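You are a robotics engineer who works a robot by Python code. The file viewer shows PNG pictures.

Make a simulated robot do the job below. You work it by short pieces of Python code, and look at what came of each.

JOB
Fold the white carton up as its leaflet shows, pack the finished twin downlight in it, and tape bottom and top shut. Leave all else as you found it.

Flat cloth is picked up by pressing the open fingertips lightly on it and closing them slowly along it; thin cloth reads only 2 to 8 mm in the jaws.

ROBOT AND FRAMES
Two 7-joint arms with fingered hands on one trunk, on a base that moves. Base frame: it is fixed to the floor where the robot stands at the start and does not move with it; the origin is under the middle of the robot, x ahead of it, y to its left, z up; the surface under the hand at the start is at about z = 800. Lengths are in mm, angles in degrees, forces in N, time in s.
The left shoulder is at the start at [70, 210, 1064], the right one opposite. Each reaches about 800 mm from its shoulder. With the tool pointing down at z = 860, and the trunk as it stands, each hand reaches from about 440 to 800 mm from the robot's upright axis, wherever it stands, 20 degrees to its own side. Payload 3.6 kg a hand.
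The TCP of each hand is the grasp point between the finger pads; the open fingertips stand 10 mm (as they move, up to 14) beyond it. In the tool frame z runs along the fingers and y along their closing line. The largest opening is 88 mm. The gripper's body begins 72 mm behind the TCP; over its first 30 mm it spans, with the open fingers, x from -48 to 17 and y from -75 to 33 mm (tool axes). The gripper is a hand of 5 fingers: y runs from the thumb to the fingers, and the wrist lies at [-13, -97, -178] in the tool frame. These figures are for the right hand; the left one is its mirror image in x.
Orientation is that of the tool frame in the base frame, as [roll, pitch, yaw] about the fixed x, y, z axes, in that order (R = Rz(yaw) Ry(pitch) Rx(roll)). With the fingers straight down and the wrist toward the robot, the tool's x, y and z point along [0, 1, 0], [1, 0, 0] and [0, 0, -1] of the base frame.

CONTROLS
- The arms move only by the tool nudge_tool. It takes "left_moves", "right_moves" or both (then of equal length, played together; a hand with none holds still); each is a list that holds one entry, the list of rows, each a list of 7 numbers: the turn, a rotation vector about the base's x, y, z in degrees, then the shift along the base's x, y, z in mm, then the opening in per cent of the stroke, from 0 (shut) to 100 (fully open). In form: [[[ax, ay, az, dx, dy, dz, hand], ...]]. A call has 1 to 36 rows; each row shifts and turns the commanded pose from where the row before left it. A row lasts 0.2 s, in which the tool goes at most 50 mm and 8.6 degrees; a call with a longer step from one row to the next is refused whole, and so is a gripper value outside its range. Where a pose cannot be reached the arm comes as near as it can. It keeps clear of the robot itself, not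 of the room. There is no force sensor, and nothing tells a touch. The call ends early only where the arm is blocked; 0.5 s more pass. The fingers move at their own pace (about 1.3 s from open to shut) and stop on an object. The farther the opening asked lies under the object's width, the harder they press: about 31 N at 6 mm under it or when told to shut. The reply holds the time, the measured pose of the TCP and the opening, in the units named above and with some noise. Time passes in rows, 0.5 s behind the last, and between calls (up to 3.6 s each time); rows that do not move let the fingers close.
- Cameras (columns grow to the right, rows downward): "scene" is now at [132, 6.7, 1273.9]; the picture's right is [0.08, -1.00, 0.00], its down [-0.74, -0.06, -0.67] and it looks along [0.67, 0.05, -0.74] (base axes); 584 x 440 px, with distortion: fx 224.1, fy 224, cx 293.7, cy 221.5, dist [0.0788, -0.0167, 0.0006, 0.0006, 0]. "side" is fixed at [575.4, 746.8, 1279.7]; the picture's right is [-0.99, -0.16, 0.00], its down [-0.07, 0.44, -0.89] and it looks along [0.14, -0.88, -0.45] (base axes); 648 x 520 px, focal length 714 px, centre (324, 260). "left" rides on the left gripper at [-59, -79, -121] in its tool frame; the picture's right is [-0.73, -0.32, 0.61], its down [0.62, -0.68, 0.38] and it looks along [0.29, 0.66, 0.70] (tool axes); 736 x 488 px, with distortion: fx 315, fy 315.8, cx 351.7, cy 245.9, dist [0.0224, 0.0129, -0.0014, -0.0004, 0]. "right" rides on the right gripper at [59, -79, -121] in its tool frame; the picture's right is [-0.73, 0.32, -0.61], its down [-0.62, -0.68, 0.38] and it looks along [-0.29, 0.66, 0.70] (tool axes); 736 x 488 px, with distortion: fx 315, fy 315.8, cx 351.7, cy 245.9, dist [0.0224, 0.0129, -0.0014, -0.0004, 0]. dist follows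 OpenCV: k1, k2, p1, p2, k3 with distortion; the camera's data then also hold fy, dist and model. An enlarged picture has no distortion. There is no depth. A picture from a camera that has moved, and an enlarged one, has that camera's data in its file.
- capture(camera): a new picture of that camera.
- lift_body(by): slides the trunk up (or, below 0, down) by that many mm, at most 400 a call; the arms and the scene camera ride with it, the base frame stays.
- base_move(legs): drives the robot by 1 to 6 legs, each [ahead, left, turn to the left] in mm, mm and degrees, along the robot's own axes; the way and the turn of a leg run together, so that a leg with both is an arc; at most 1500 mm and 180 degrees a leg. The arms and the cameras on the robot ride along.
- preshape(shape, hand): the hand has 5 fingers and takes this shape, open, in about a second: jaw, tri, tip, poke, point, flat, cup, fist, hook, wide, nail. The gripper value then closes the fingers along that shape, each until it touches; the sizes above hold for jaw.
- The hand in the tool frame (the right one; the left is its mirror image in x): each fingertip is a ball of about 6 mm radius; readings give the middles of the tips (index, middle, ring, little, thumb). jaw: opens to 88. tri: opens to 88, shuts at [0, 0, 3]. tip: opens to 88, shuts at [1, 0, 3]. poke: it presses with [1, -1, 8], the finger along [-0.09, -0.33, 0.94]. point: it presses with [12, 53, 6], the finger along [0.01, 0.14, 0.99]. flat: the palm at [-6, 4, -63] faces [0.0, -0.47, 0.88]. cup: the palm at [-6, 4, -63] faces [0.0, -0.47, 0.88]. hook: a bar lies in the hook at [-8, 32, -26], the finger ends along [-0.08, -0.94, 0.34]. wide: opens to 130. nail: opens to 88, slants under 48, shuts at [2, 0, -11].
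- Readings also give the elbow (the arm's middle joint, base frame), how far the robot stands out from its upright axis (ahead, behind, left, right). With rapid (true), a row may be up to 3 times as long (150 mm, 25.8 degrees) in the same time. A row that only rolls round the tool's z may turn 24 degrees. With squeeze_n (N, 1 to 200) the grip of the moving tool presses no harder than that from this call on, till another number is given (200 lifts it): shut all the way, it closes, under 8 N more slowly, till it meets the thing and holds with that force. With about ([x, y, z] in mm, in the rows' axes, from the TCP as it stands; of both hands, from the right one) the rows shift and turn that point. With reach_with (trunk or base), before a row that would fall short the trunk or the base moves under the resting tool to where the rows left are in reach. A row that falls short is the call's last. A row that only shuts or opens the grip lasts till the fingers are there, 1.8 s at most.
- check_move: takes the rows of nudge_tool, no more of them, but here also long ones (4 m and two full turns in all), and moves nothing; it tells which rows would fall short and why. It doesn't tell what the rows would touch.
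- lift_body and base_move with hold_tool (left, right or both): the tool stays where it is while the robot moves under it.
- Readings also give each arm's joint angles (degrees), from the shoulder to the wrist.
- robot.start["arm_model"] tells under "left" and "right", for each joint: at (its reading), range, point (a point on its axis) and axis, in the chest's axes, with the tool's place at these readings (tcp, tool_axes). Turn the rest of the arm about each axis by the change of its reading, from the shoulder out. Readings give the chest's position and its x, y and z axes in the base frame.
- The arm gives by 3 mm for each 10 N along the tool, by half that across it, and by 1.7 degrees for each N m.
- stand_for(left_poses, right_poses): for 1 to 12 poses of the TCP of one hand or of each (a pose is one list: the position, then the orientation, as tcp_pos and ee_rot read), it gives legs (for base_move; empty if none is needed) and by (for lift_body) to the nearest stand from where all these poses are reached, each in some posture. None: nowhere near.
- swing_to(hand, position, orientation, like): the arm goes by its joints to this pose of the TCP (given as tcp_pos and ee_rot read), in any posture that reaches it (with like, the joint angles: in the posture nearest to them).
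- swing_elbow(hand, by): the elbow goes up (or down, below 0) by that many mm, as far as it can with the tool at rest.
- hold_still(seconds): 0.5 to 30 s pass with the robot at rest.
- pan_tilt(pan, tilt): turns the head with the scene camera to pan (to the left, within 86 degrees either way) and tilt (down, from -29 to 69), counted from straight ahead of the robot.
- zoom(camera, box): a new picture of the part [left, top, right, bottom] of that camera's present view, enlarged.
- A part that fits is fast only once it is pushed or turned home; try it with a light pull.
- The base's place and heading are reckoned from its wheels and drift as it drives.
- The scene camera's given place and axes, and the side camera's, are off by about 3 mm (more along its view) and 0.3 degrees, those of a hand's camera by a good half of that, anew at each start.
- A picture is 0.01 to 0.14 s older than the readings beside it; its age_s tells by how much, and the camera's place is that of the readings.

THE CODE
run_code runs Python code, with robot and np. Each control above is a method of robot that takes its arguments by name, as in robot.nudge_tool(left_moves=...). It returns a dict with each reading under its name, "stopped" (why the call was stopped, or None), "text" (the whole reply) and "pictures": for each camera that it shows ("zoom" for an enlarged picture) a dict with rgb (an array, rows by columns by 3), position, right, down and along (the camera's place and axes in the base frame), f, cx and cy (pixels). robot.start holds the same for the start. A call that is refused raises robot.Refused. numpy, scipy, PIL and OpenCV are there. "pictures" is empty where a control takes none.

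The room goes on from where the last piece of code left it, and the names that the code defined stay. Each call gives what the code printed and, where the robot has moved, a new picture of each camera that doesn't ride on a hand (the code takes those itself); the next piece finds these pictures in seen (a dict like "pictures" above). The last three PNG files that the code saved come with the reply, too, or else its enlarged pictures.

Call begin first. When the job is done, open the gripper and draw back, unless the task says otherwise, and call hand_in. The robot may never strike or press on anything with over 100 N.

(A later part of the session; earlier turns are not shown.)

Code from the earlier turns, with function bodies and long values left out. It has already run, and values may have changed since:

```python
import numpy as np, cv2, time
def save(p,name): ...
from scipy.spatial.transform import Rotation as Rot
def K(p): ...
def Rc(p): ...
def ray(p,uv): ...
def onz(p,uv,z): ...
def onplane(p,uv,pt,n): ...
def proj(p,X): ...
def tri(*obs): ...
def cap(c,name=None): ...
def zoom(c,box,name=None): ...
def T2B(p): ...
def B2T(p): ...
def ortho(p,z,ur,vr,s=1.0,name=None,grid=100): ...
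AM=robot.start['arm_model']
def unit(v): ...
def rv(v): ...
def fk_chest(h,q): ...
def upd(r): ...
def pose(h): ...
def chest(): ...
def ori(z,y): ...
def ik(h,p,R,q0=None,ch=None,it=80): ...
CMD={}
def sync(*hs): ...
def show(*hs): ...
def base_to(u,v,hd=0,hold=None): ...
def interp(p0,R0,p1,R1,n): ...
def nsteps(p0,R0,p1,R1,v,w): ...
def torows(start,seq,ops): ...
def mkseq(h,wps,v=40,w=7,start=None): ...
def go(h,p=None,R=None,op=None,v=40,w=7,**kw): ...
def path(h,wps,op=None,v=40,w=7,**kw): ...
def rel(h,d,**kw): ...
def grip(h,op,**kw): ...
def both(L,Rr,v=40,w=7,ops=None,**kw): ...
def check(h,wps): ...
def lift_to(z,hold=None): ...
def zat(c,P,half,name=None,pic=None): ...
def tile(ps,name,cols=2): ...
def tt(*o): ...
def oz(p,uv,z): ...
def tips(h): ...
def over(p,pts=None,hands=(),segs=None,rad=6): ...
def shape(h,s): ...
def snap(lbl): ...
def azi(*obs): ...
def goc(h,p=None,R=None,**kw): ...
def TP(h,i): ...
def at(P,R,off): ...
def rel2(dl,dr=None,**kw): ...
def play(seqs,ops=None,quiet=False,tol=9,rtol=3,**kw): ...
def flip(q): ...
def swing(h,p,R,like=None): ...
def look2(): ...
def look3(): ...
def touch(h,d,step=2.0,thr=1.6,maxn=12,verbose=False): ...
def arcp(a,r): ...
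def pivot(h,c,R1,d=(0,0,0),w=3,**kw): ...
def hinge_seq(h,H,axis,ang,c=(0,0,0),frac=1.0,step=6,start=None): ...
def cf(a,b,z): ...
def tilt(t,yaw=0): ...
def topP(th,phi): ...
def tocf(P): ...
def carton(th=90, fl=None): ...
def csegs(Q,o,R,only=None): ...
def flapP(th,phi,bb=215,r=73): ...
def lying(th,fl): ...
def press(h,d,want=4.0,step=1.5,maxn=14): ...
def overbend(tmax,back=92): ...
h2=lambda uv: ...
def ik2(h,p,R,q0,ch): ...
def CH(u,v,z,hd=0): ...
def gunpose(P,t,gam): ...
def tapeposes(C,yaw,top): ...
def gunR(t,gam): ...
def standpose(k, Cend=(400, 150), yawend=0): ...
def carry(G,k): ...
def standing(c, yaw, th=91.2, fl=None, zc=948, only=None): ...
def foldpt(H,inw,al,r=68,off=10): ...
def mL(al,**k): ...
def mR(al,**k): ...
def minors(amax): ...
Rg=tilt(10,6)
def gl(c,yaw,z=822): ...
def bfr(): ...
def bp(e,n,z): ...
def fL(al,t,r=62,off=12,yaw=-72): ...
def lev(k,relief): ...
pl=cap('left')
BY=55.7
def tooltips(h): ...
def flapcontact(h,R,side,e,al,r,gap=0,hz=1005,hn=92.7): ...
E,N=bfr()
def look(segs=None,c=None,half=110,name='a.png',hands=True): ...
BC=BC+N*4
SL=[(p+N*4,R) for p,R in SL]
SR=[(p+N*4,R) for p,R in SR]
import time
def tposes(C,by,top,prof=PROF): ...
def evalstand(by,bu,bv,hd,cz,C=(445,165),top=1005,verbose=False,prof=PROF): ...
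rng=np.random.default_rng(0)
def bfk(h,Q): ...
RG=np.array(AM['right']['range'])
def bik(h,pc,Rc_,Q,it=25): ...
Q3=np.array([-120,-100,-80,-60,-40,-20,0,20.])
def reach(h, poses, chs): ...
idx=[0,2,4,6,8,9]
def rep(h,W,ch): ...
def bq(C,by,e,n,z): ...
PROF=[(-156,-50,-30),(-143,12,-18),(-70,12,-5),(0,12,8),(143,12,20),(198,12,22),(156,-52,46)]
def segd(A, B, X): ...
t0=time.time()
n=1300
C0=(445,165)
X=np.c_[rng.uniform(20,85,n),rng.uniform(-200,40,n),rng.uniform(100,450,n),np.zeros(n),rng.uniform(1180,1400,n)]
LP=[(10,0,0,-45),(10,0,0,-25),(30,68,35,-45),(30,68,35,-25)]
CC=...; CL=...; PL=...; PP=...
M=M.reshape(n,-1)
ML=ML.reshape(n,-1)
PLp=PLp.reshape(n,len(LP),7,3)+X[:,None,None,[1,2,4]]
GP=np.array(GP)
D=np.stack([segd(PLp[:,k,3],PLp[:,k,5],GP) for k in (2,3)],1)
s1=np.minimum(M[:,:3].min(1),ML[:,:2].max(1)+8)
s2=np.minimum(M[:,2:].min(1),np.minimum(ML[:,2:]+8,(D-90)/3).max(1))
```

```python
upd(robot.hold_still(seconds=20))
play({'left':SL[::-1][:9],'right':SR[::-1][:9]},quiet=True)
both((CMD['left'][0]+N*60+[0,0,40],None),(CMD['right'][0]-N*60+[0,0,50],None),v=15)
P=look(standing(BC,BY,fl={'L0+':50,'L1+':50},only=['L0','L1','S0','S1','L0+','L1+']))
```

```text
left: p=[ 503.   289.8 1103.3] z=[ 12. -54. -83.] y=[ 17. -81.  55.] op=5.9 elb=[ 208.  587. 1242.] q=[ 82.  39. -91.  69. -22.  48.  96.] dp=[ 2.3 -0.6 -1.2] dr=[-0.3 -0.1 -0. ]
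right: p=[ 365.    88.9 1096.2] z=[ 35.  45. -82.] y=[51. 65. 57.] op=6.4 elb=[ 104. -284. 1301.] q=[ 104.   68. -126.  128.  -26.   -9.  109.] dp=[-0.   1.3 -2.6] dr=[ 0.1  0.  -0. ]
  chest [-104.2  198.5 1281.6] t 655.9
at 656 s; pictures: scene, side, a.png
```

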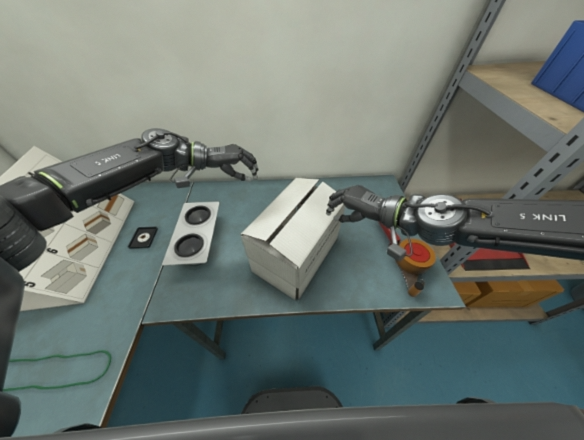

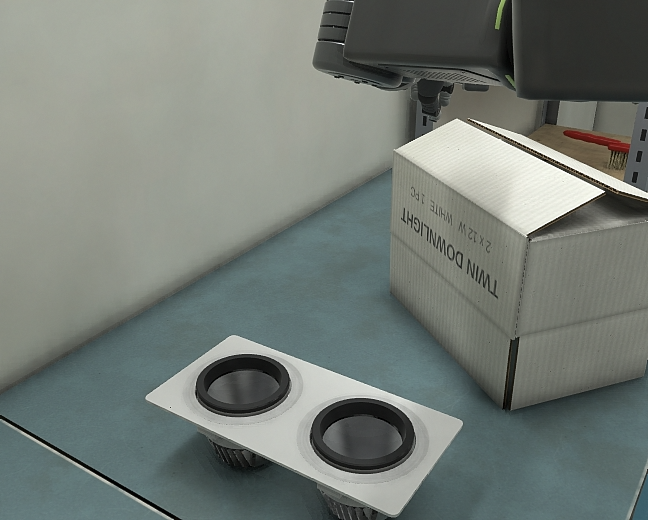

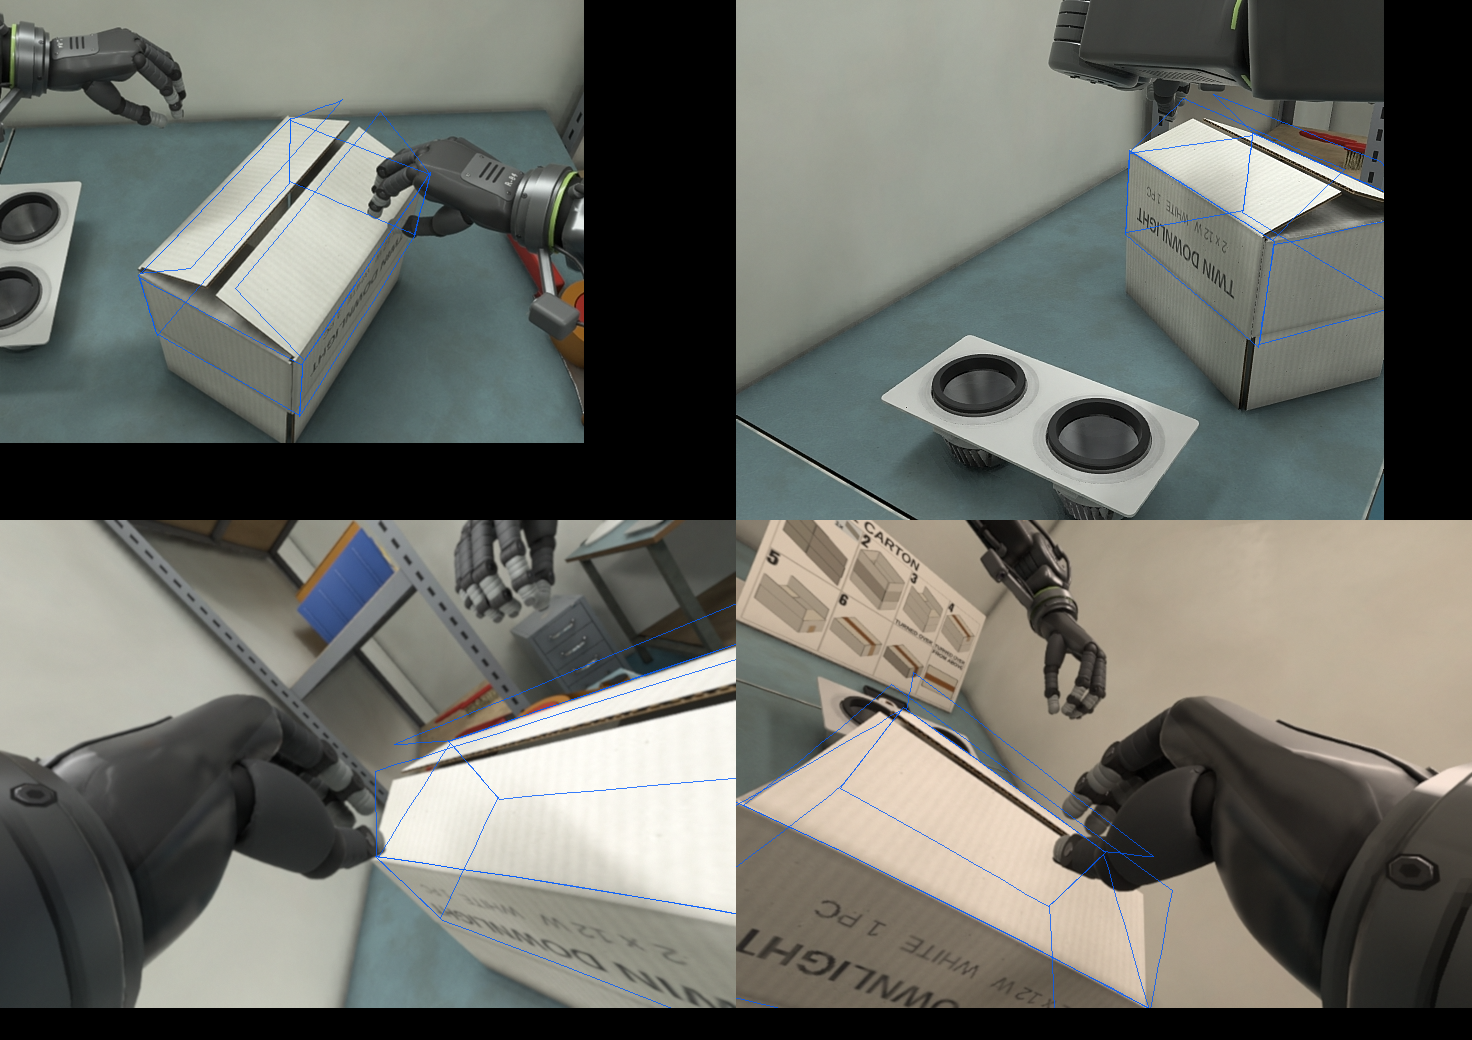

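```python
both(((430,430,1190),tilt(35,-45)),((370,-40,1170),tilt(35,10)),v=30,w=6)
Rg=tilt(0,-81)
def pitched(P0,R0,edge_u,ang):
    H=np.array([edge_u,P0[1],800.5]);Rp=rv([0,-ang,0]);return H+Rp@(np.array(P0,float)-H),Rp@R0
for ch in (CH(-80,249,1200,-7),CH(-80,249,1300,-7)):
    rep('right',[(np.array([517,-175,900.]),Rg),(np.array([517,-175,823.]),Rg),(np.array([437,-175,823.]),tilt(0,-88))]+[pitched((437,-175,823),tilt(0,-88),245,a) for a in (20,40,60,75)]+[(np.array([360,-150,1150.]),rv([0,-90,0])@tilt(0,-88))],ch)
```

```text
STOP/NOTE: None [] {'right hand out of reach, approached as far as the arm can': 'row 8 (row 8: joint 4 at its end (1 is at the shoulder); short by 8.0 mm and 2.0 degrees)'}
left: p=[ 429.2  429.1 1187.5] z=[ 41. -41. -82.] y=[ 58. -58.  58.] op=5.9 elb=[  49.  702. 1303.] q=[ 111.   76. -114.  112.  -47.   17.  138.] dp=[-0.8 -0.9 -2.5] dr=[-0.1 -0.   0.2]
right: p=[ 370.2  -31.2 1164.6] z=[ 56.  13. -82.] y=[80. 17. 57.] op=6.4 elb=[  18. -313. 1289.] q=[ 123.   86. -130.  144.   15.  -46.   81.] dp=[ 0.2  8.8 -5.4] dr=[0.2 0.1 2.4]
  chest [-106.7  197.3 1279.6] t 658.0
Traceback (most recent call last):
  File "code109", line 1, in <module>
    both(((430,430,1190),tilt(35,-45)),((370,-40,1170),tilt(35,10)),v=30,w=6)
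    ~~~~^^^^^^^^^^^^^^^^^^^^^^^^^^^^^^^^^^^^^^^^^^^^^^^^^^^^^^^^^^^^^^^^^^^^^
  File "code8", line 45, in both
    return play({h:interp(*CMD[h],*T[h],n) for h in T},ops,**kw)
  File "code25", line 17, in play
    sync(*seqs);raise RuntimeError('stopped or off course')
                ^^^^^^^^^^^^^^^^^^^^^^^^^^^^^^^^^^^^^^^^^^^
RuntimeError: stopped or off course
at 658 s; pictures: scene, side
```

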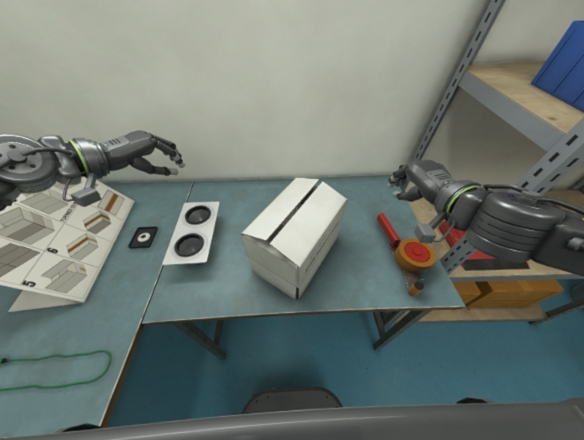

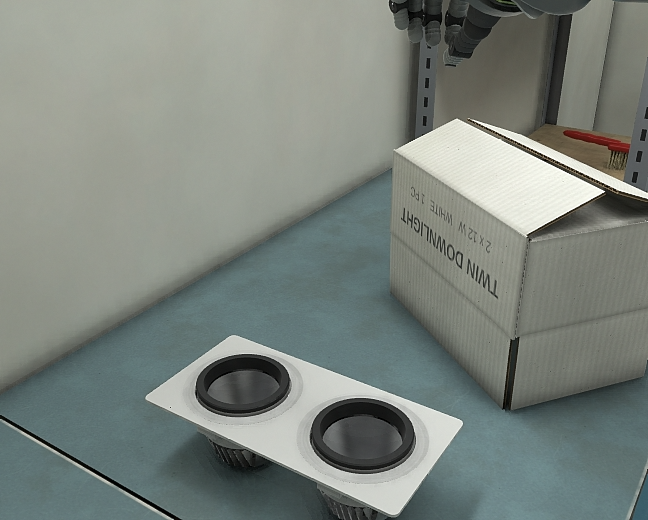

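```python
go('right',(450,-90,1120),tilt(20,-10),v=20,w=5)
Rg=tilt(0,-81)
def pitched(P0,R0,edge_u,ang):
    H=np.array([edge_u,P0[1],800.5]);Rp=rv([0,-ang,0]);return H+Rp@(np.array(P0,float)-H),Rp@R0
for ch in (CH(-80,249,1200,-7),CH(-80,249,1300,-7),CH(-50,200,1250,-7)):
    rep('right',[(np.array([517,-175,900.]),Rg),(np.array([517,-175,823.]),Rg),(np.array([437,-175,823.]),tilt(0,-88))]+[pitched((437,-175,823),tilt(0,-88),245,a) for a in (20,40,60,75)]+[(np.array([360,-150,1150.]),rv([0,-90,0])@tilt(0,-88))],ch)
```

```text
right: p=[ 449.6  -91.7 1122.2] z=[ 34.  -7. -94.] y=[ 92. -16.  34.] op=6.4 elb=[  98. -286. 1316.] q=[ 116.   68. -122.  123.   35.  -61.   85.] dp=[-0.4 -1.7  2.2] dr=[-0.3 -0.  -0.1]
  chest [-104.8  198.4 1268.9] t 659.9
[ 517. -175.  900.] 6 [  91.   29. -120.   57. -110.   75.  -69.] wr [ 489.  -81. 1078.] el [ 223. -131. 1189.]
[ 517. -175.  823.] 13 [  80.   24. -120.   44.   69.  -68.  110.] wr [ 489.  -81. 1001.] el [ 231. -103. 1137.]
[ 437. -175.  823.] 4 [  84.   38. -120.   74.   62.  -77.  130.] wr [ 421.  -79. 1001.] el [ 192. -169. 1160.]
[ 418. -175.  887.] 2 [  91.   54. -120.  101.   43.  -79.  151.] wr [ 342.  -79. 1049.] el [ 131. -225. 1190.]
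[ 378. -175.  941.] -1 [  92.   69. -120.  123.   21.  -82.  167.] wr [ 251.  -79. 1067.] el [  58. -261. 1191.]
[ 322. -175.  978.] 4 [-19.  50.   0. 138. -14. -77. 139.] wr [ 159.  -79. 1053.] el [-104. -198. 1005.]
[ 273. -175.  992.] -2 [ -46.   79.    0.  142.  -35.  -83. -172.] wr [  97.  -79. 1022.] el [ -98. -264. 1137.]
[ 360. -150. 1150.] 1 [  1.  39.   0. 143. -24. -74. 137.] wr [ 182.  -54. 1134.] el [ -28. -163.  962.]
[ 517. -175.  900.] 16 [  77.   21. -120.   38.   69.  -65.  109.] wr [ 489.  -81. 1078.] el [ 233.  -89. 1218.]
[ 517. -175.  823.] -50 [  67.   16. -120.   26.   69.  -56.  109.] wr [ 476.  -77. 1010.] el [ 225.  -19. 1149.]
[ 437. -175.  823.] 15 [  70.   29. -120.   54.   61.  -66.  129.] wr [ 421.  -79. 1001.] el [ 204. -124. 1192.]
[ 418. -175.  887.] 11 [  77.   47. -120.   88.   37.  -70.  158.] wr [ 342.  -79. 1049.] el [ 153. -201. 1236.]
[ 378. -175.  941.] 11 [ -3.  19.   0. 111. -20. -70. 103.] wr [ 251.  -79. 1067.] el [ -36.  -68. 1009.]
[ 322. -175.  978.] 21 [-23.  30.   0. 123. -30. -57. 134.] wr [ 159.  -79. 1053.] el [-131. -111. 1043.]
[ 273. -175.  992.] 19 [-37.  35.   0. 125. 126.  49. -12.] wr [  97.  -79. 1022.] el [-186. -125. 1080.]
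[ 360. -150. 1150.] 10 [-13.  27.   0. 134. -41. -55. 146.] wr [ 182.  -54. 1134.] el [ -86. -103. 1027.]
[ 517. -175.  900.] 4 [  87.   29. -120.   67. -115.   77.  -57.] wr [ 489.  -81. 1078.] el [ 252. -178. 1219.]
[ 517. -175.  823.] 12 [  76.   23. -120.   53. -117.   69.  -57.] wr [ 489.  -81. 1001.] el [ 257. -148. 1166.]
[ 437. -175.  823.] 2 [  78.   35. -120.   78. -122.   79.  -39.] wr [ 421.  -79. 1001.] el [ 227. -203. 1181.]
[ 418. -175.  887.] -2 [  83.   50. -120.  105.   38.  -83.  162.] wr [ 342.  -79. 1049.] el [ 178. -259. 1210.]
[ 378. -175.  941.] 0 [ -6.  11.   0. 126. 154.  81. -85.] wr [ 251.  -79. 1067.] el [-16. -73. 947.]
[ 322. -175.  978.] 5 [-26.  22.   0. 139. -32. -65. 123.] wr [ 159.  -79. 1053.] el [-122. -119.  982.]
[ 273. -175.  992.] 4 [-43.  28.   0. 140. -54. -54. 157.] wr [  97.  -79. 1022.] el [-189. -141. 1033.]
[ 360. -150. 1150.] -3 [-11.   9.   0. 147. -39. -57. 122.] wr [ 182.  -54. 1134.] el [-43. -63. 947.]
at 660 s; pictures: scene, side
```

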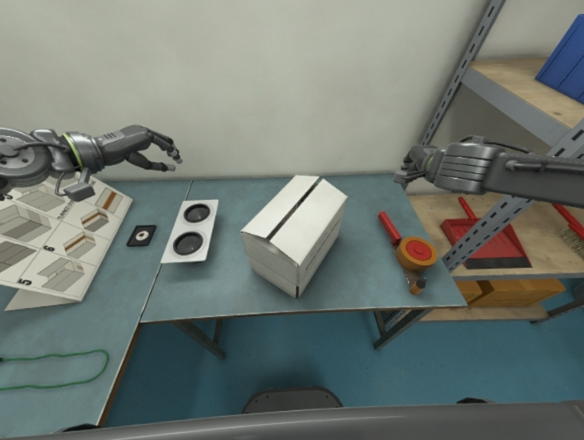

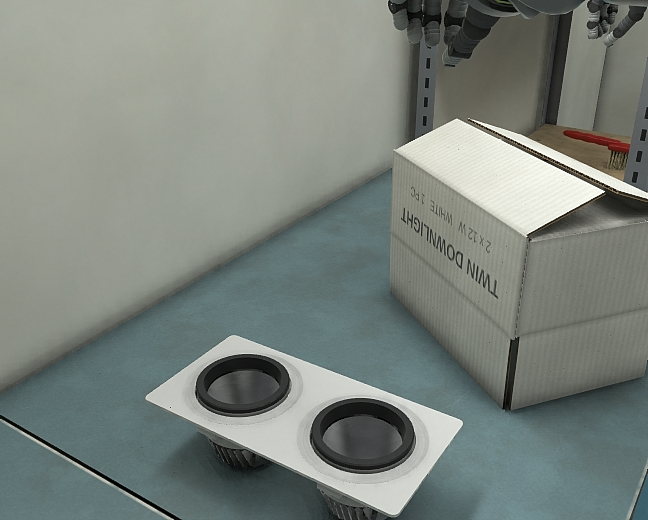

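```python
base_to(-80,249,-7);show()
lift_to(1230)
r=check('right',[((490,-140,1030),tilt(0,-50)),((517,-175,930),tilt(0,-75)),((517,-175,823),tilt(0,-75)),((430,-175,823),tilt(0,-80))])
```

```text
base [-81.8 246.7   0. ] -7.199999999999999 None
left: p=[ 481.2  403.4 1187.9] z=[ 35. -46. -82.] y=[ 50. -65.  57.] op=5.9 elb=[ 145.  727. 1298.] q=[ 112.   77. -114.  112.  -49.   18.  141.] dp=[0. 0. 0.] dr=[0. 0. 0.]
right: p=[ 429.  -116.5 1123.1] z=[ 33. -11. -94.] y=[ 89. -29.  35.] op=6.4 elb=[  53. -257. 1314.] q=[ 116.   68. -122.  123.   34.  -61.   85.] dp=[0. 0. 0.] dr=[0. 0. 0.]
  chest [ -80.7  249.6 1269.4] t 662.1
right every row is in reach
right fingertips at the last pose, as now bent (base frame): [[322.0, -347.0, 820.0], [308.0, -343.0, 820.0], [295.0, -340.0, 824.0], [282.0, -338.0, 834.0], [323.0, -325.0, 821.0]]
at 663 s; pictures: scene, side
```

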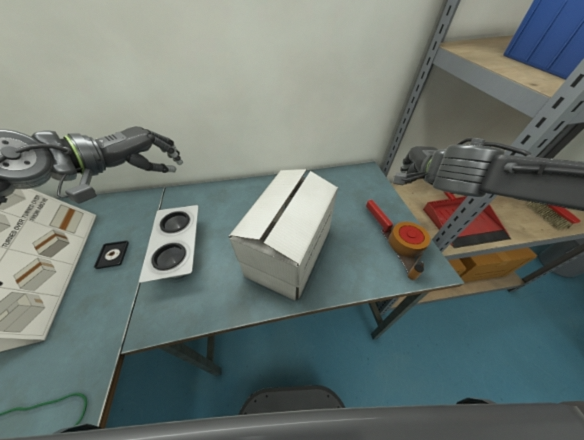

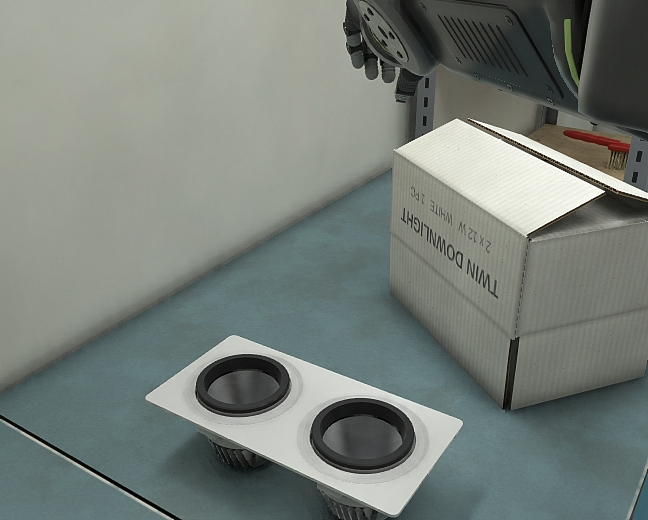

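```python
path('right',[((490,-140,1030),tilt(0,-45)),((517,-175,920),tilt(0,-75))],op=70,v=25,w=6)
upd(robot.pan_tilt(pan=-25,tilt=52))
zs=zat('scene',(430,-190,830),90);pr=cap('right')
a=ortho(zs,843,(230,640),(-320,-90),2.0,grid=50);b=ortho(pr,843,(230,640),(-320,-90),2.0,grid=50);c=ortho(zs,855,(230,640),(-320,-90),2.0,grid=50)
tile([a,b,c],'a.png',3);tile([zs,pr],'b.png',2)
```

```text
right: p=[ 518.4 -175.2  923.8] z=[  -0.    1. -100.] y=[ 25. -97.  -1.] op=64.7 elb=[ 216. -143. 1217.] q=[  88.   32. -117.   60.   64.  -72.  108.] dp=[ 1.4 -0.2  3.8] dr=[ 0.3  0.1 -0.3]
  chest [ -79.5  249.5 1237.3] t 666.3
at 668 s; pictures: scene, side, a.png, b.png
```

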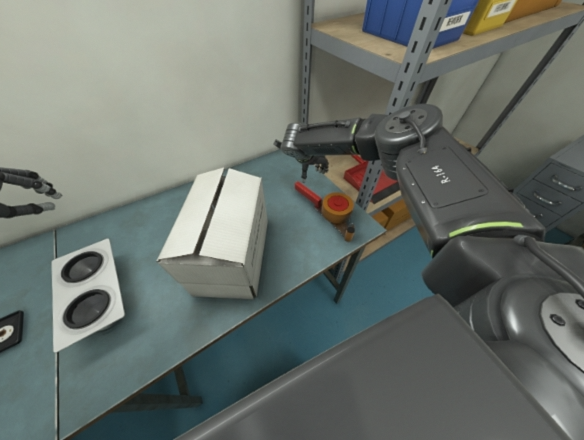

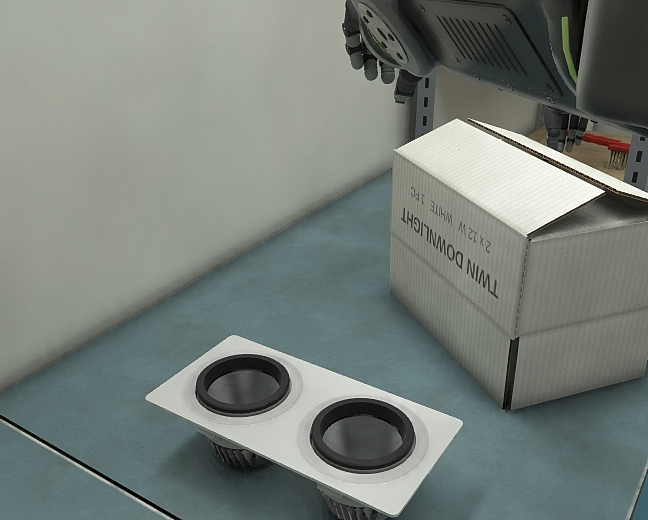

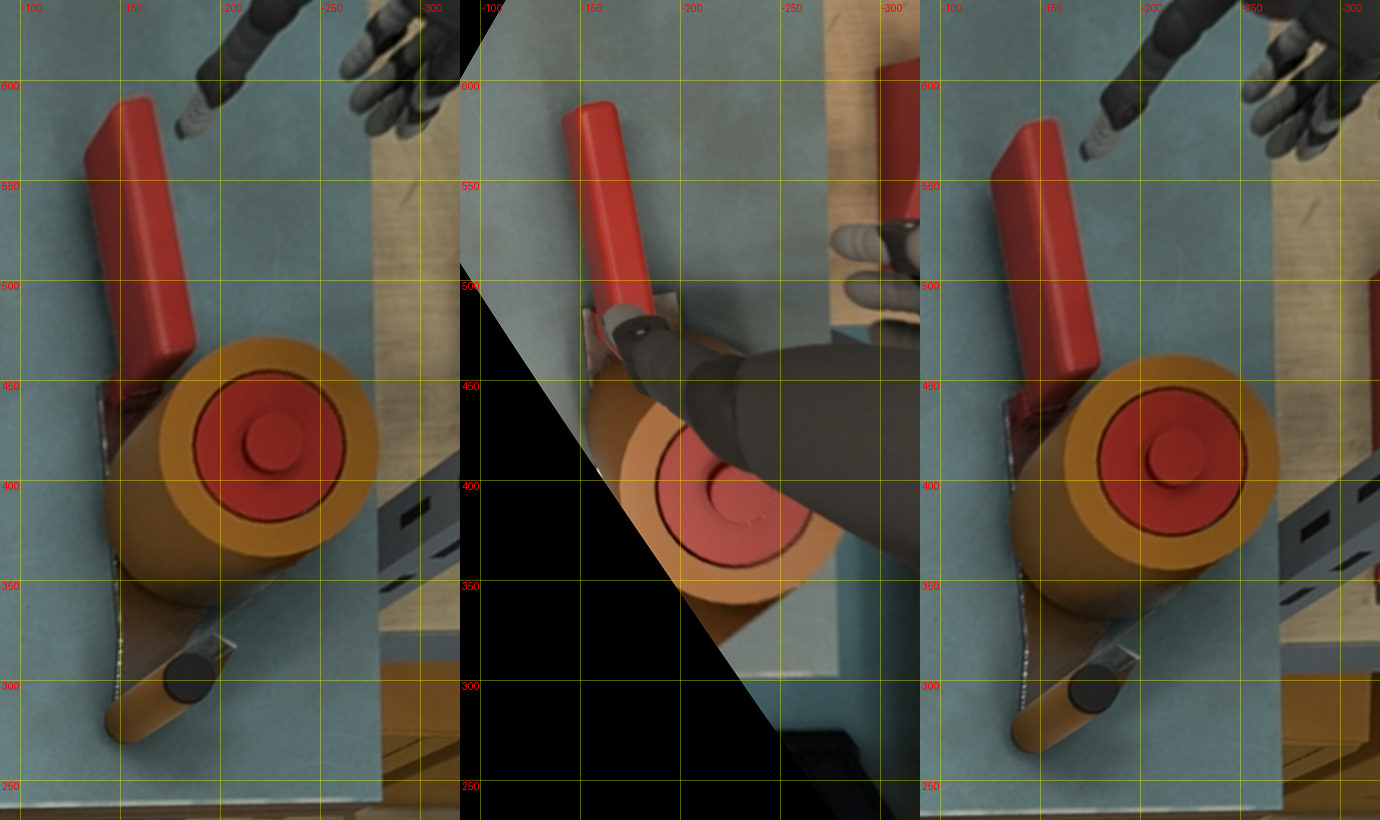

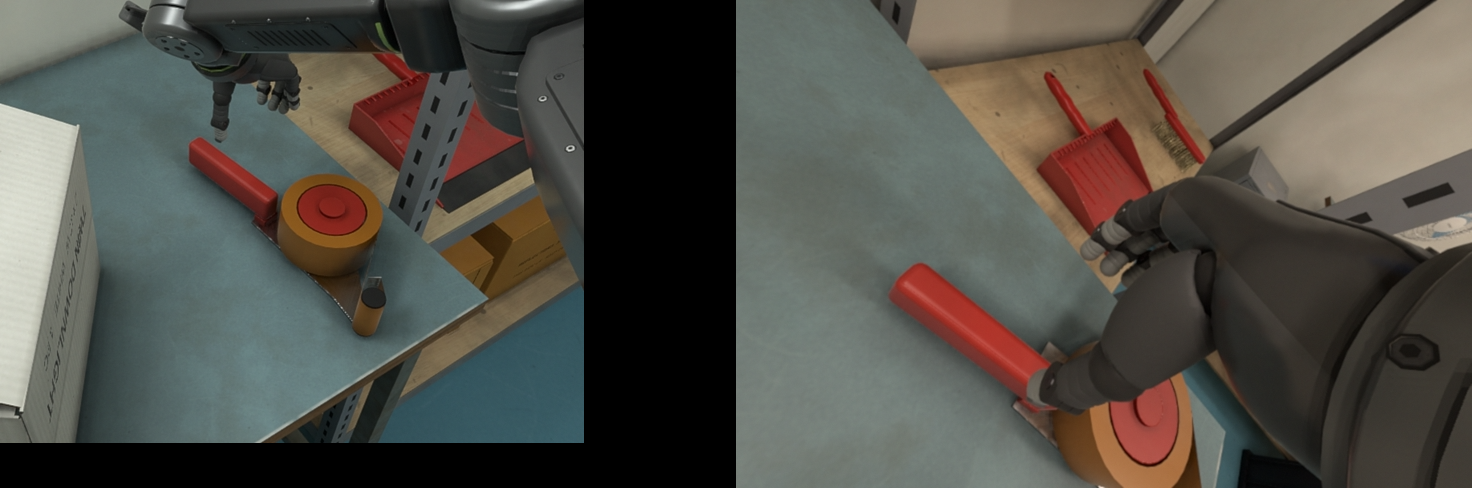

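```python
goc('right',(517,-170,880),tilt(0,-74),v=15,quiet=True)
goc('right',(517,-170,824),tilt(0,-74),v=12)
grip('right',0,squeeze_n=200)
print(tooltips('right'))
zs=zat('scene',(430,-190,830),90);pr=cap('right')
a=ortho(zs,843,(230,640),(-320,-90),2.0,grid=50);b=ortho(pr,843,(230,640),(-320,-90),2.0,grid=50);c=ortho(zs,855,(230,640),(-320,-90),2.0,grid=50)
tile([a,b,c],'a.png',3);tile([zs,pr],'b.png',2)
```

```text
right: p=[ 517.2 -171.8  823.3] z=[   0.   -0. -100.] y=[ 27. -96.   0.] op=64.7 elb=[ 221. -105. 1146.] q=[  76.   25. -115.   46.   61.  -64.  108.] dp=[ 0.2 -1.8 -0.7] dr=[-0.1 -0.  -0.1]
  chest [ -79.1  249.6 1231.1] t 671.8
right: p=[ 516.3 -169.9  822.6] z=[   0.   -0. -100.] y=[ 28. -96.   0.] op=15.1 elb=[ 221. -105. 1146.] q=[  76.   25. -115.   46.   61.  -64.  108.] dp=[-0.7  0.1 -1.4] dr=[-0.1 -0.1 -0. ]
  chest [ -78.9  249.5 1231.1] t 674.4
[[  4.5  11.7   3.7]
 [ -8.8  11.4   2.4]
 [-22.9   9.8   1. ]
 [-36.1   9.5 -10.4]
 [  1.3 -17.1   2.1]]
at 674 s; pictures: scene, side, a.png, b.png
```

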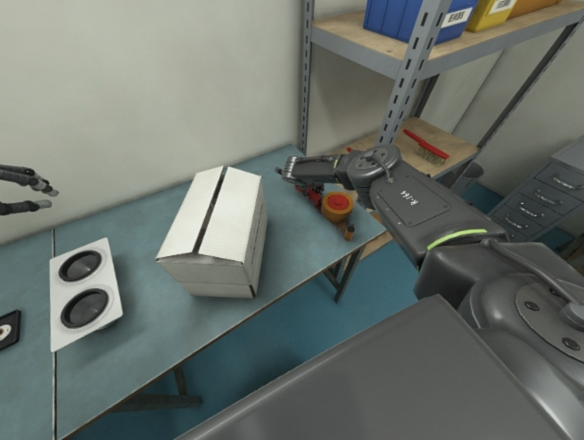

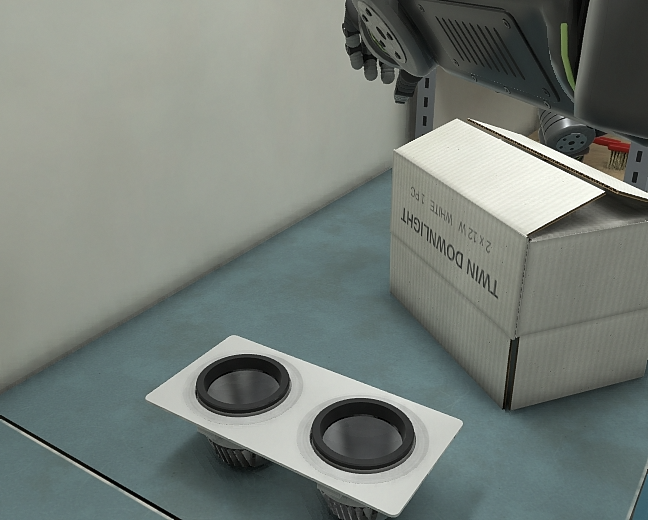

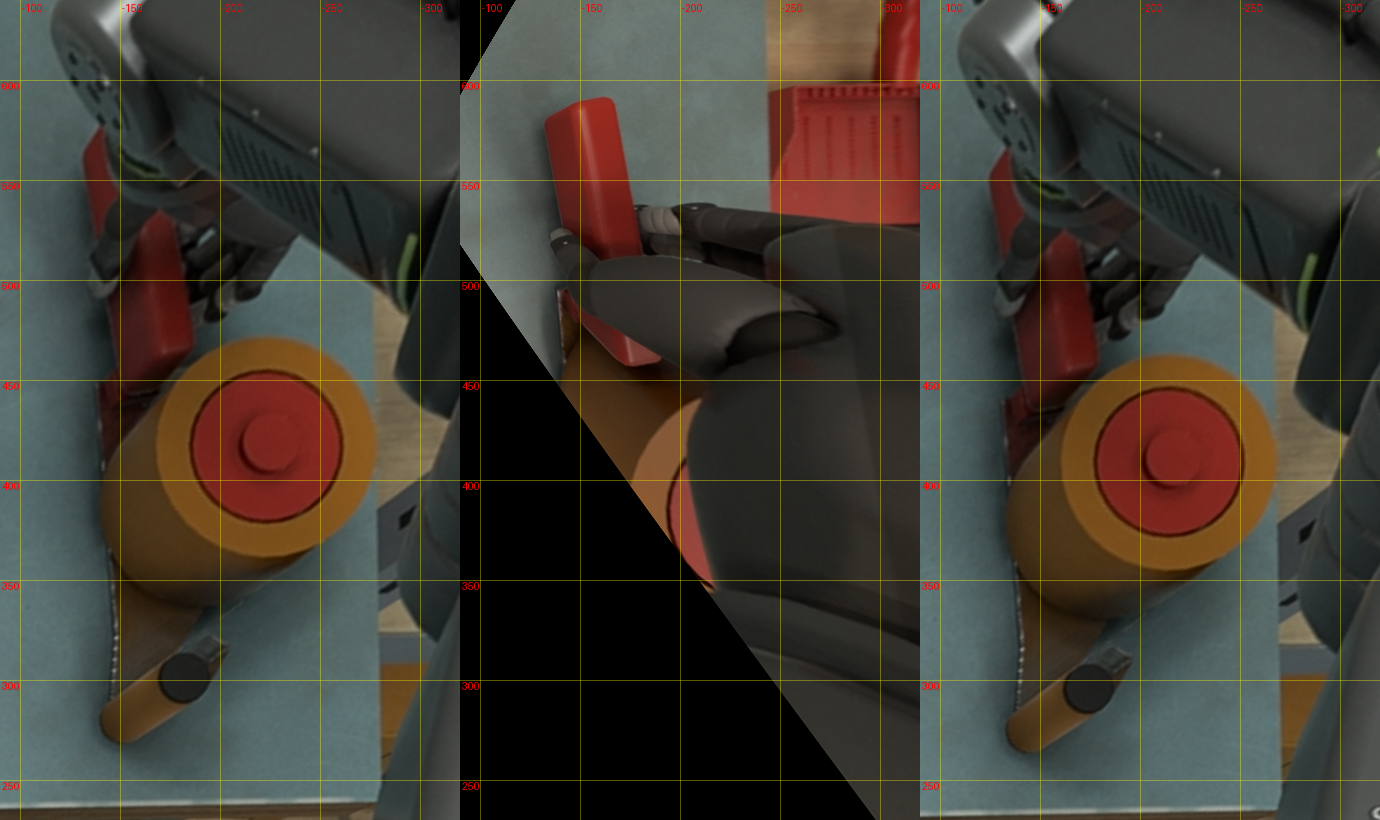

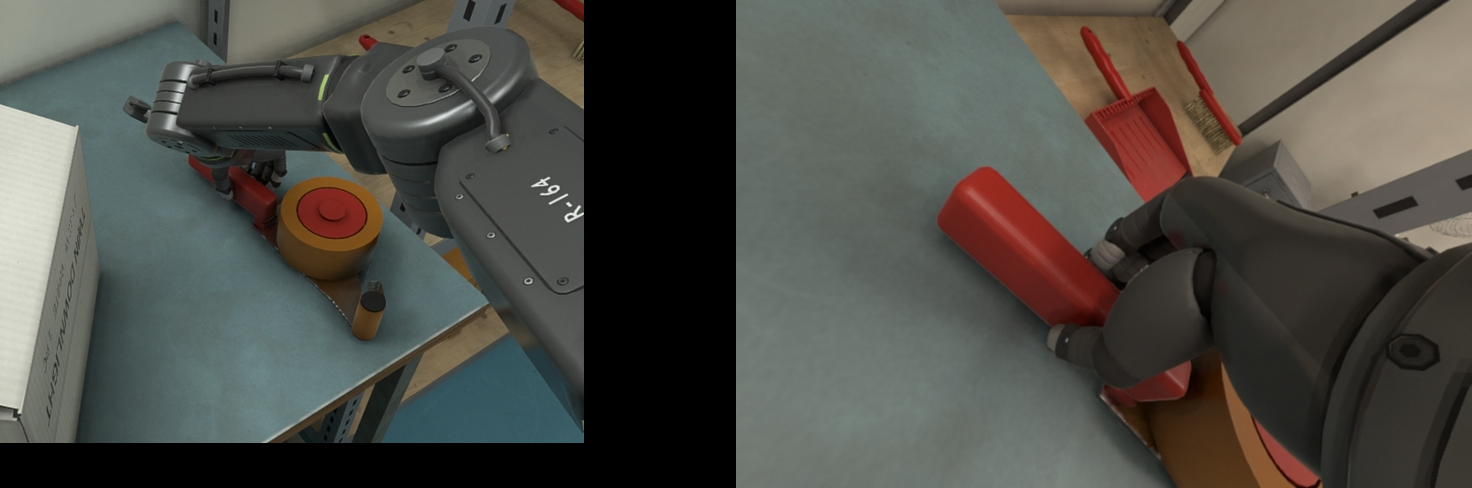

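```python
print(oz(zs,(487,305),800.5),oz(zs,(270,440),800.5))
sync('right');p0,R0=CMD['right'];CMD['right']=(p0,R0)
go('right',(425,-175,823),tilt(0,-79),v=8,w=1.5)
zs=zat('scene',(330,-190,830),90)
a=ortho(zs,800.5,(150,560),(-320,-90),2.0,grid=50);c=ortho(zs,855,(150,560),(-320,-90),2.0,grid=50)
tile([a,c,zs],'a.png',3)
```

```text
[ 252.6 -308.5  800.5] [249.  -23.3 800.5]
right: p=[ 424.9 -176.   823.2] z=[   0.   -0. -100.] y=[ 19. -98.   1.] op=11.8 elb=[ 177. -180. 1177.] q=[  81.   41. -121.   78.   54.  -72.  129.] dp=[-0.1 -1.   0.2] dr=[-0.3 -0.3 -0. ]
  chest [ -78.5  248.7 1232.3] t 677.5
at 677 s; pictures: scene, side, a.png
```

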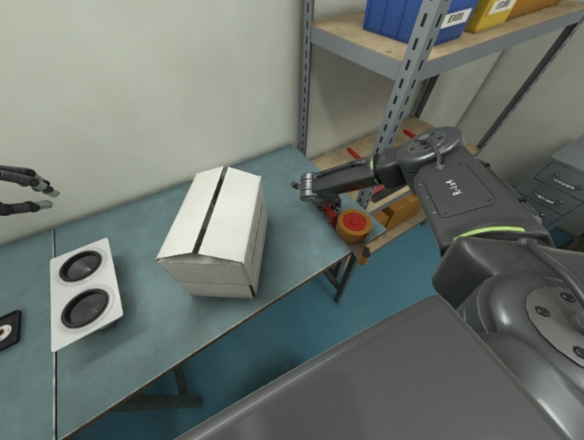

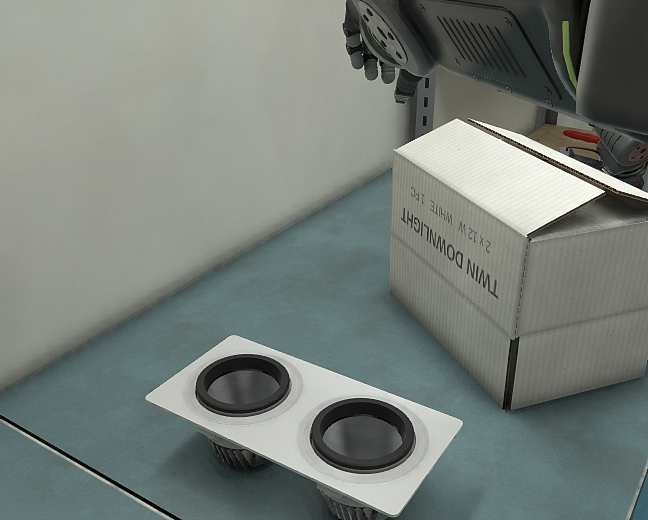

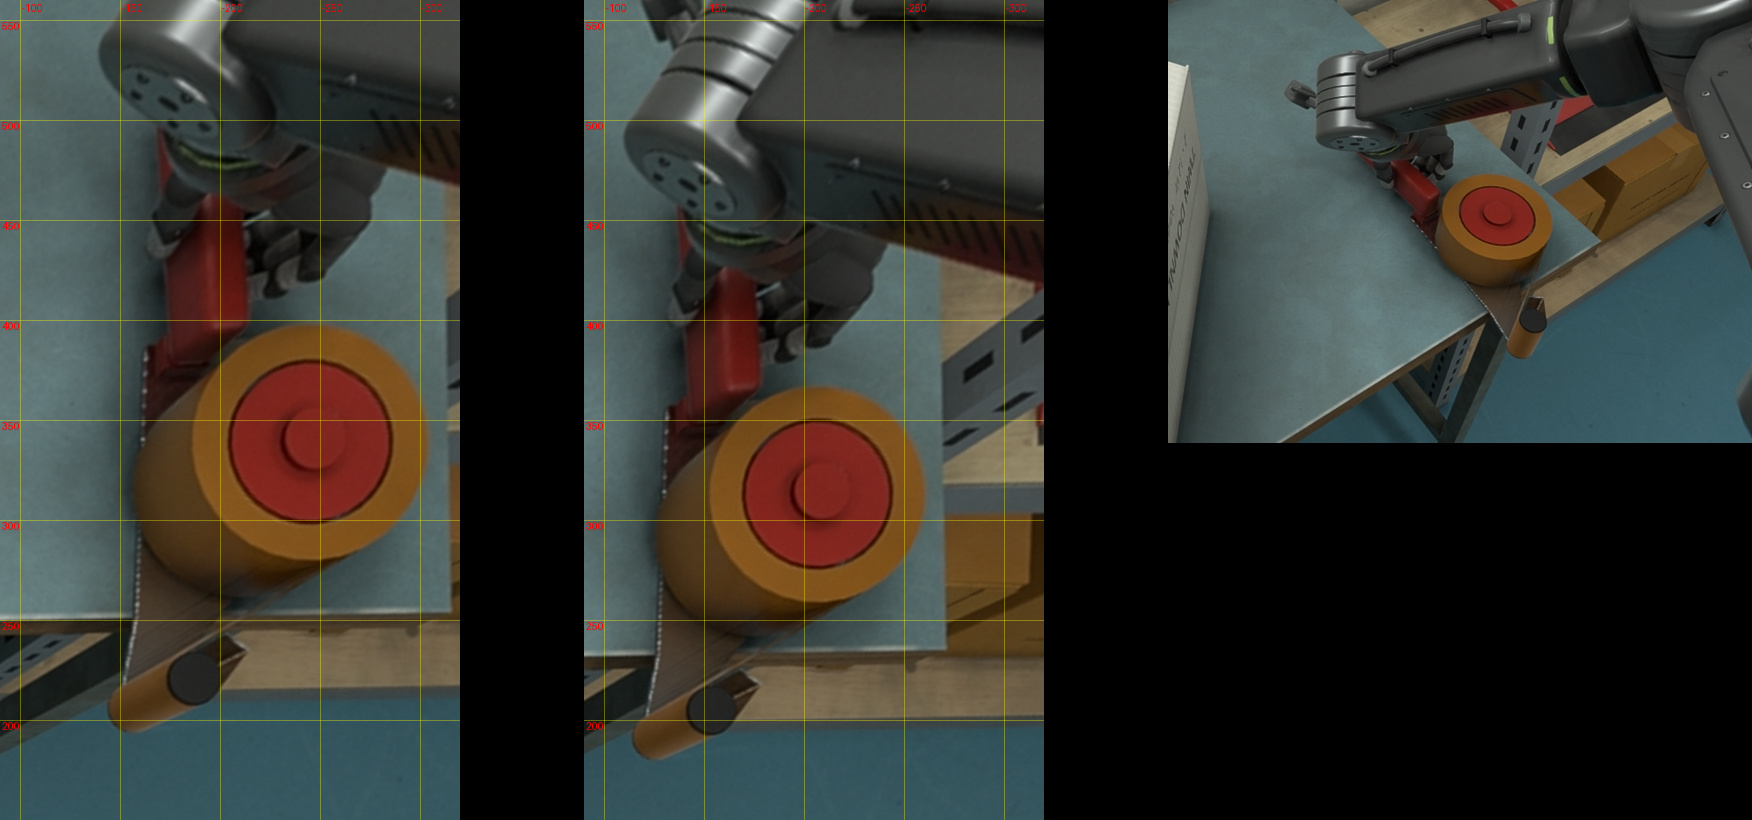

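```python
lift_to(1335,hold='right');show('right')
P0,R0=CMD['right']
W=[pitched(P0,R0,252.5,a) for a in np.arange(5,71,5)]
r=check('right',W+[(W[-1][0]+[0,0,60],W[-1][1]),(np.array([350,-130,1130.]),pitched(P0,R0,252.5,88)[1])])
```

```text
right: p=[ 424.7 -175.8  823.2] z=[  -0.   -0. -100.] y=[ 19. -98.   0.] op=11.7 elb=[ 193. -130. 1209.] q=[  67.   30. -122.   56.   54.  -60.  129.] dp=[-0.3 -0.8  0.2] dr=[-0.1  0.1 -0.2]
  chest [ -78.5  249.4 1333.1] t 679.8
right every row is in reach
right fingertips at the last pose, as now bent (base frame): [[264.0, -273.0, 1139.0], [263.0, -274.0, 1123.0], [260.0, -275.0, 1109.0], [248.0, -270.0, 1098.0], [274.0, -248.0, 1127.0]]
at 680 s; pictures: scene, side
```

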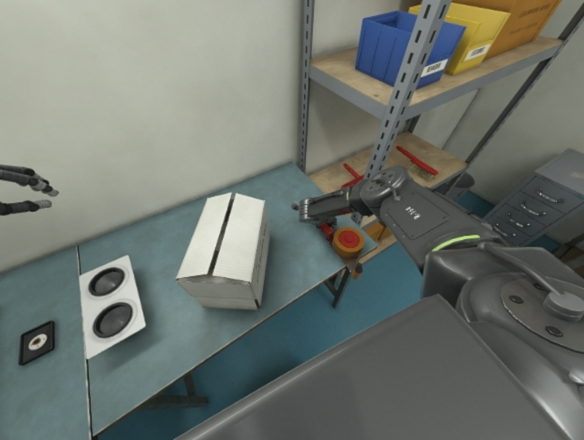

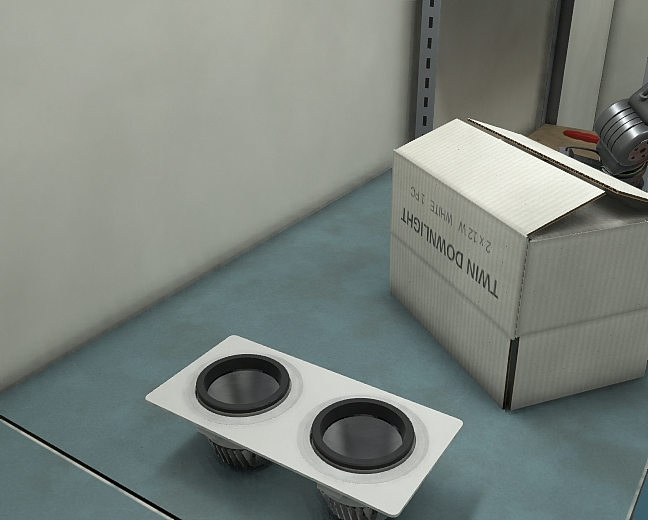

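```python
PIT0=(P0.copy(),R0.copy())
play({'right':[pitched(P0,R0,252.5,a) for a in np.arange(2.5,41,2.5)]})
print(tooltips('right'))
zs=zat('scene',(320,-180,870),90);pr=cap('right');tile([zs,pr],'a.png',2)
```

```text
right: p=[ 367.8 -177.4  930.2] z=[ 64.  -0. -77.] y=[ 14. -98.  12.] op=11.4 elb=[  64. -241. 1229.] q=[  56.   62. -105.  106.   -3.  -75.  172.] dp=[-2.4 -2.4  1.6] dr=[ 0.2 -0.  -0.4]
  chest [ -79.8  248.8 1330.9] t 683.6
[[  6.1  11.2   2.7]
 [-10.4   9.7   3.2]
 [-23.6   9.6   0.7]
 [-35.    8.  -11.6]
 [ -0.7 -17.3   1.2]]
at 684 s; pictures: scene, side, a.png
```

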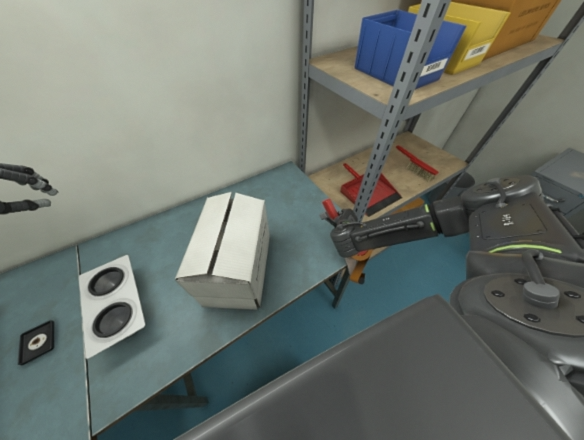

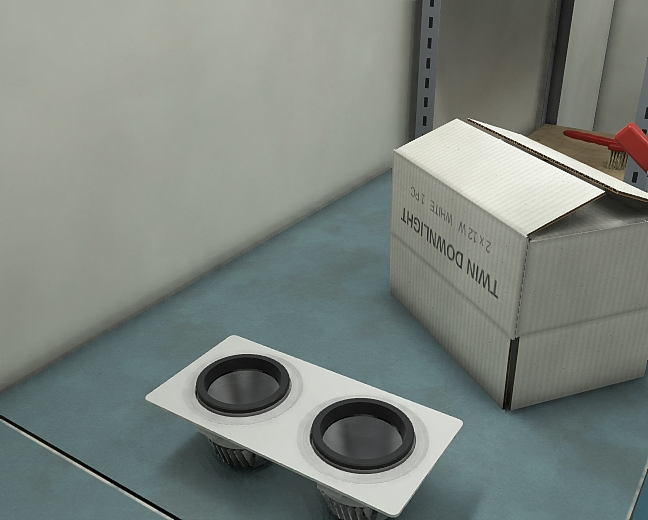

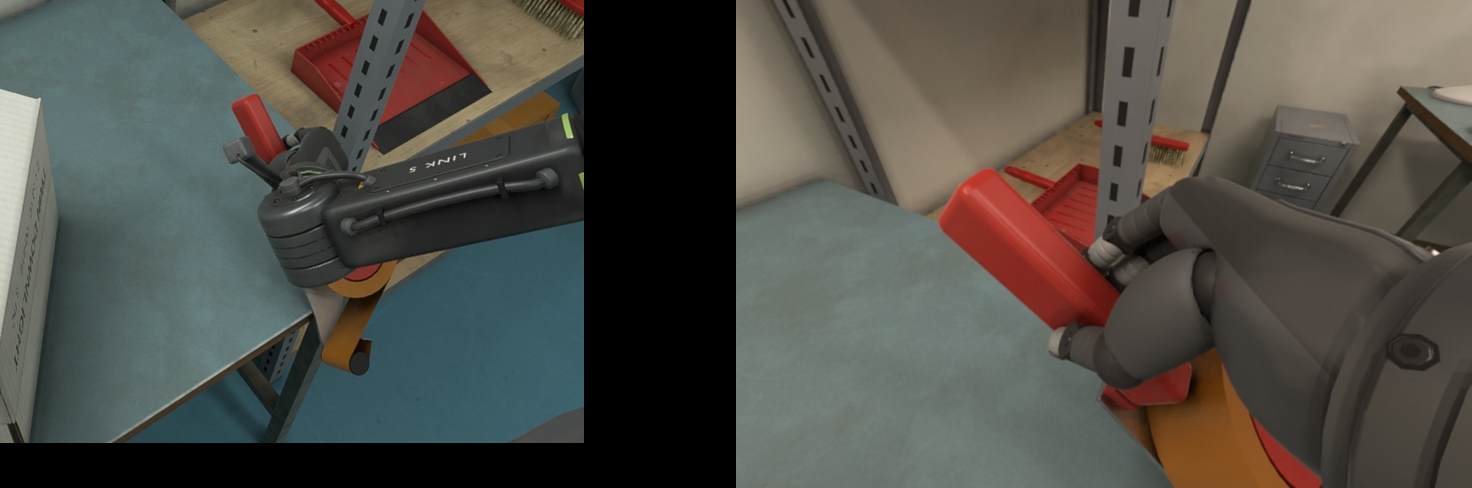

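```python
r=upd(robot.swing_elbow(hand='right',by=-130));print(r['stopped']);show('right')
W=[pitched(P0,R0,252.5,a) for a in np.arange(45,76,5)]
r=check('right',W+[(W[-1][0]+[0,0,60],W[-1][1]),(np.array([350,-130,1130.]),pitched(P0,R0,252.5,88)[1])])
```

```text
None
right: p=[ 367.4 -177.1  929.8] z=[ 64.  -0. -77.] y=[ 14. -98.  12.] op=12.0 elb=[ -43. -179. 1106.] q=[ -1.  45. -27. 105. -18. -67. 133.] dp=[-2.8 -2.1  1.2] dr=[ 0.2  0.2 -0.3]
  chest [ -79.5  247.7 1333.2] t 685.5
right every row is in reach
right fingertips at the last pose, as now bent (base frame): [[264.0, -273.0, 1139.0], [262.0, -274.0, 1126.0], [261.0, -274.0, 1110.0], [248.0, -271.0, 1098.0], [274.0, -248.0, 1128.0]]
at 686 s; pictures: scene, side
```

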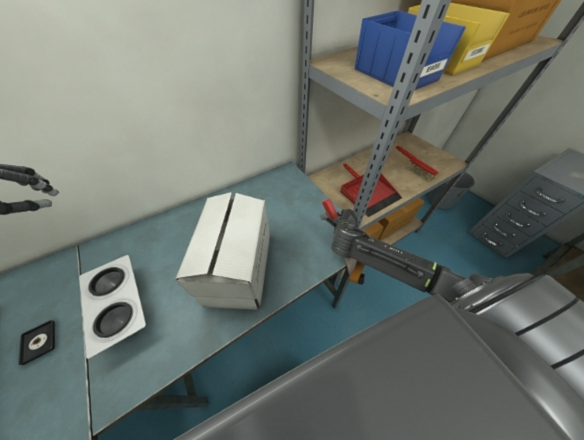

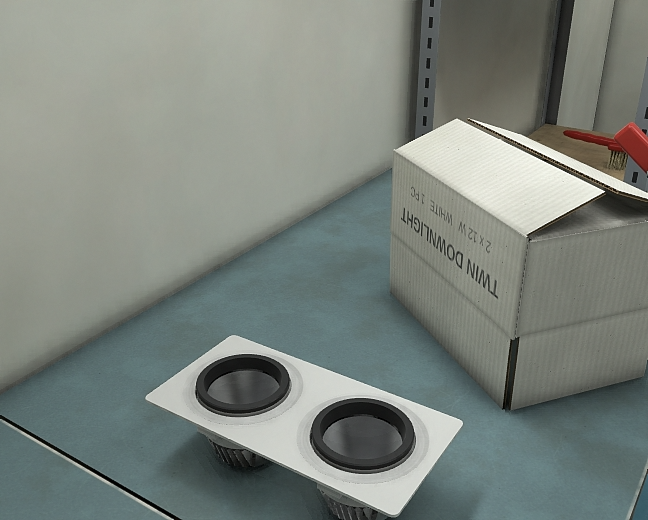

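```python
play({'right':[pitched(P0,R0,252.5,a) for a in np.arange(42.5,78,2.5)]})
rel('right',(-3,0,110),v=8,quiet=True)
go('right',(400,-130,1160),pitched(P0,R0,252.5,90)[1],v=10,w=2)
print(tooltips('right'))
upd(robot.pan_tilt(pan=-20,tilt=42))
zs=zat('scene',(390,-130,1030),130);pr=cap('right');pl=cap('left');tile([zs,pr,pl],'a.png',2)
```

```text
STOP/NOTE: None [] {'right hand out of reach, approached as far as the arm can': 'row 15 (row 15: joint 7 at its end (1 is at the shoulder); short by 6.0 mm and 2.0 degrees)'}
right: p=[ 272.1 -175.1  973.2] z=[ 97.  -0. -25.] y=[  4. -98.  18.] op=11.9 elb=[-167.   35. 1049.] q=[-30.   1.  18. 111. -90. -13. 174.] dp=[ 4.2 -0.1 -0.6] dr=[ 0.4  1.8 -0.1]
  chest [ -79.7  248.  1333. ] t 689.1
Traceback (most recent call last):
  File "code118", line 1, in <module>
    play({'right':[pitched(P0,R0,252.5,a) for a in np.arange(42.5,78,2.5)]})
    ~~~~^^^^^^^^^^^^^^^^^^^^^^^^^^^^^^^^^^^^^^^^^^^^^^^^^^^^^^^^^^^^^^^^^^^^
  File "code25", line 17, in play
    sync(*seqs);raise RuntimeError('stopped or off course')
                ^^^^^^^^^^^^^^^^^^^^^^^^^^^^^^^^^^^^^^^^^^^
RuntimeError: stopped or off course
at 689 s; pictures: scene, side
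```

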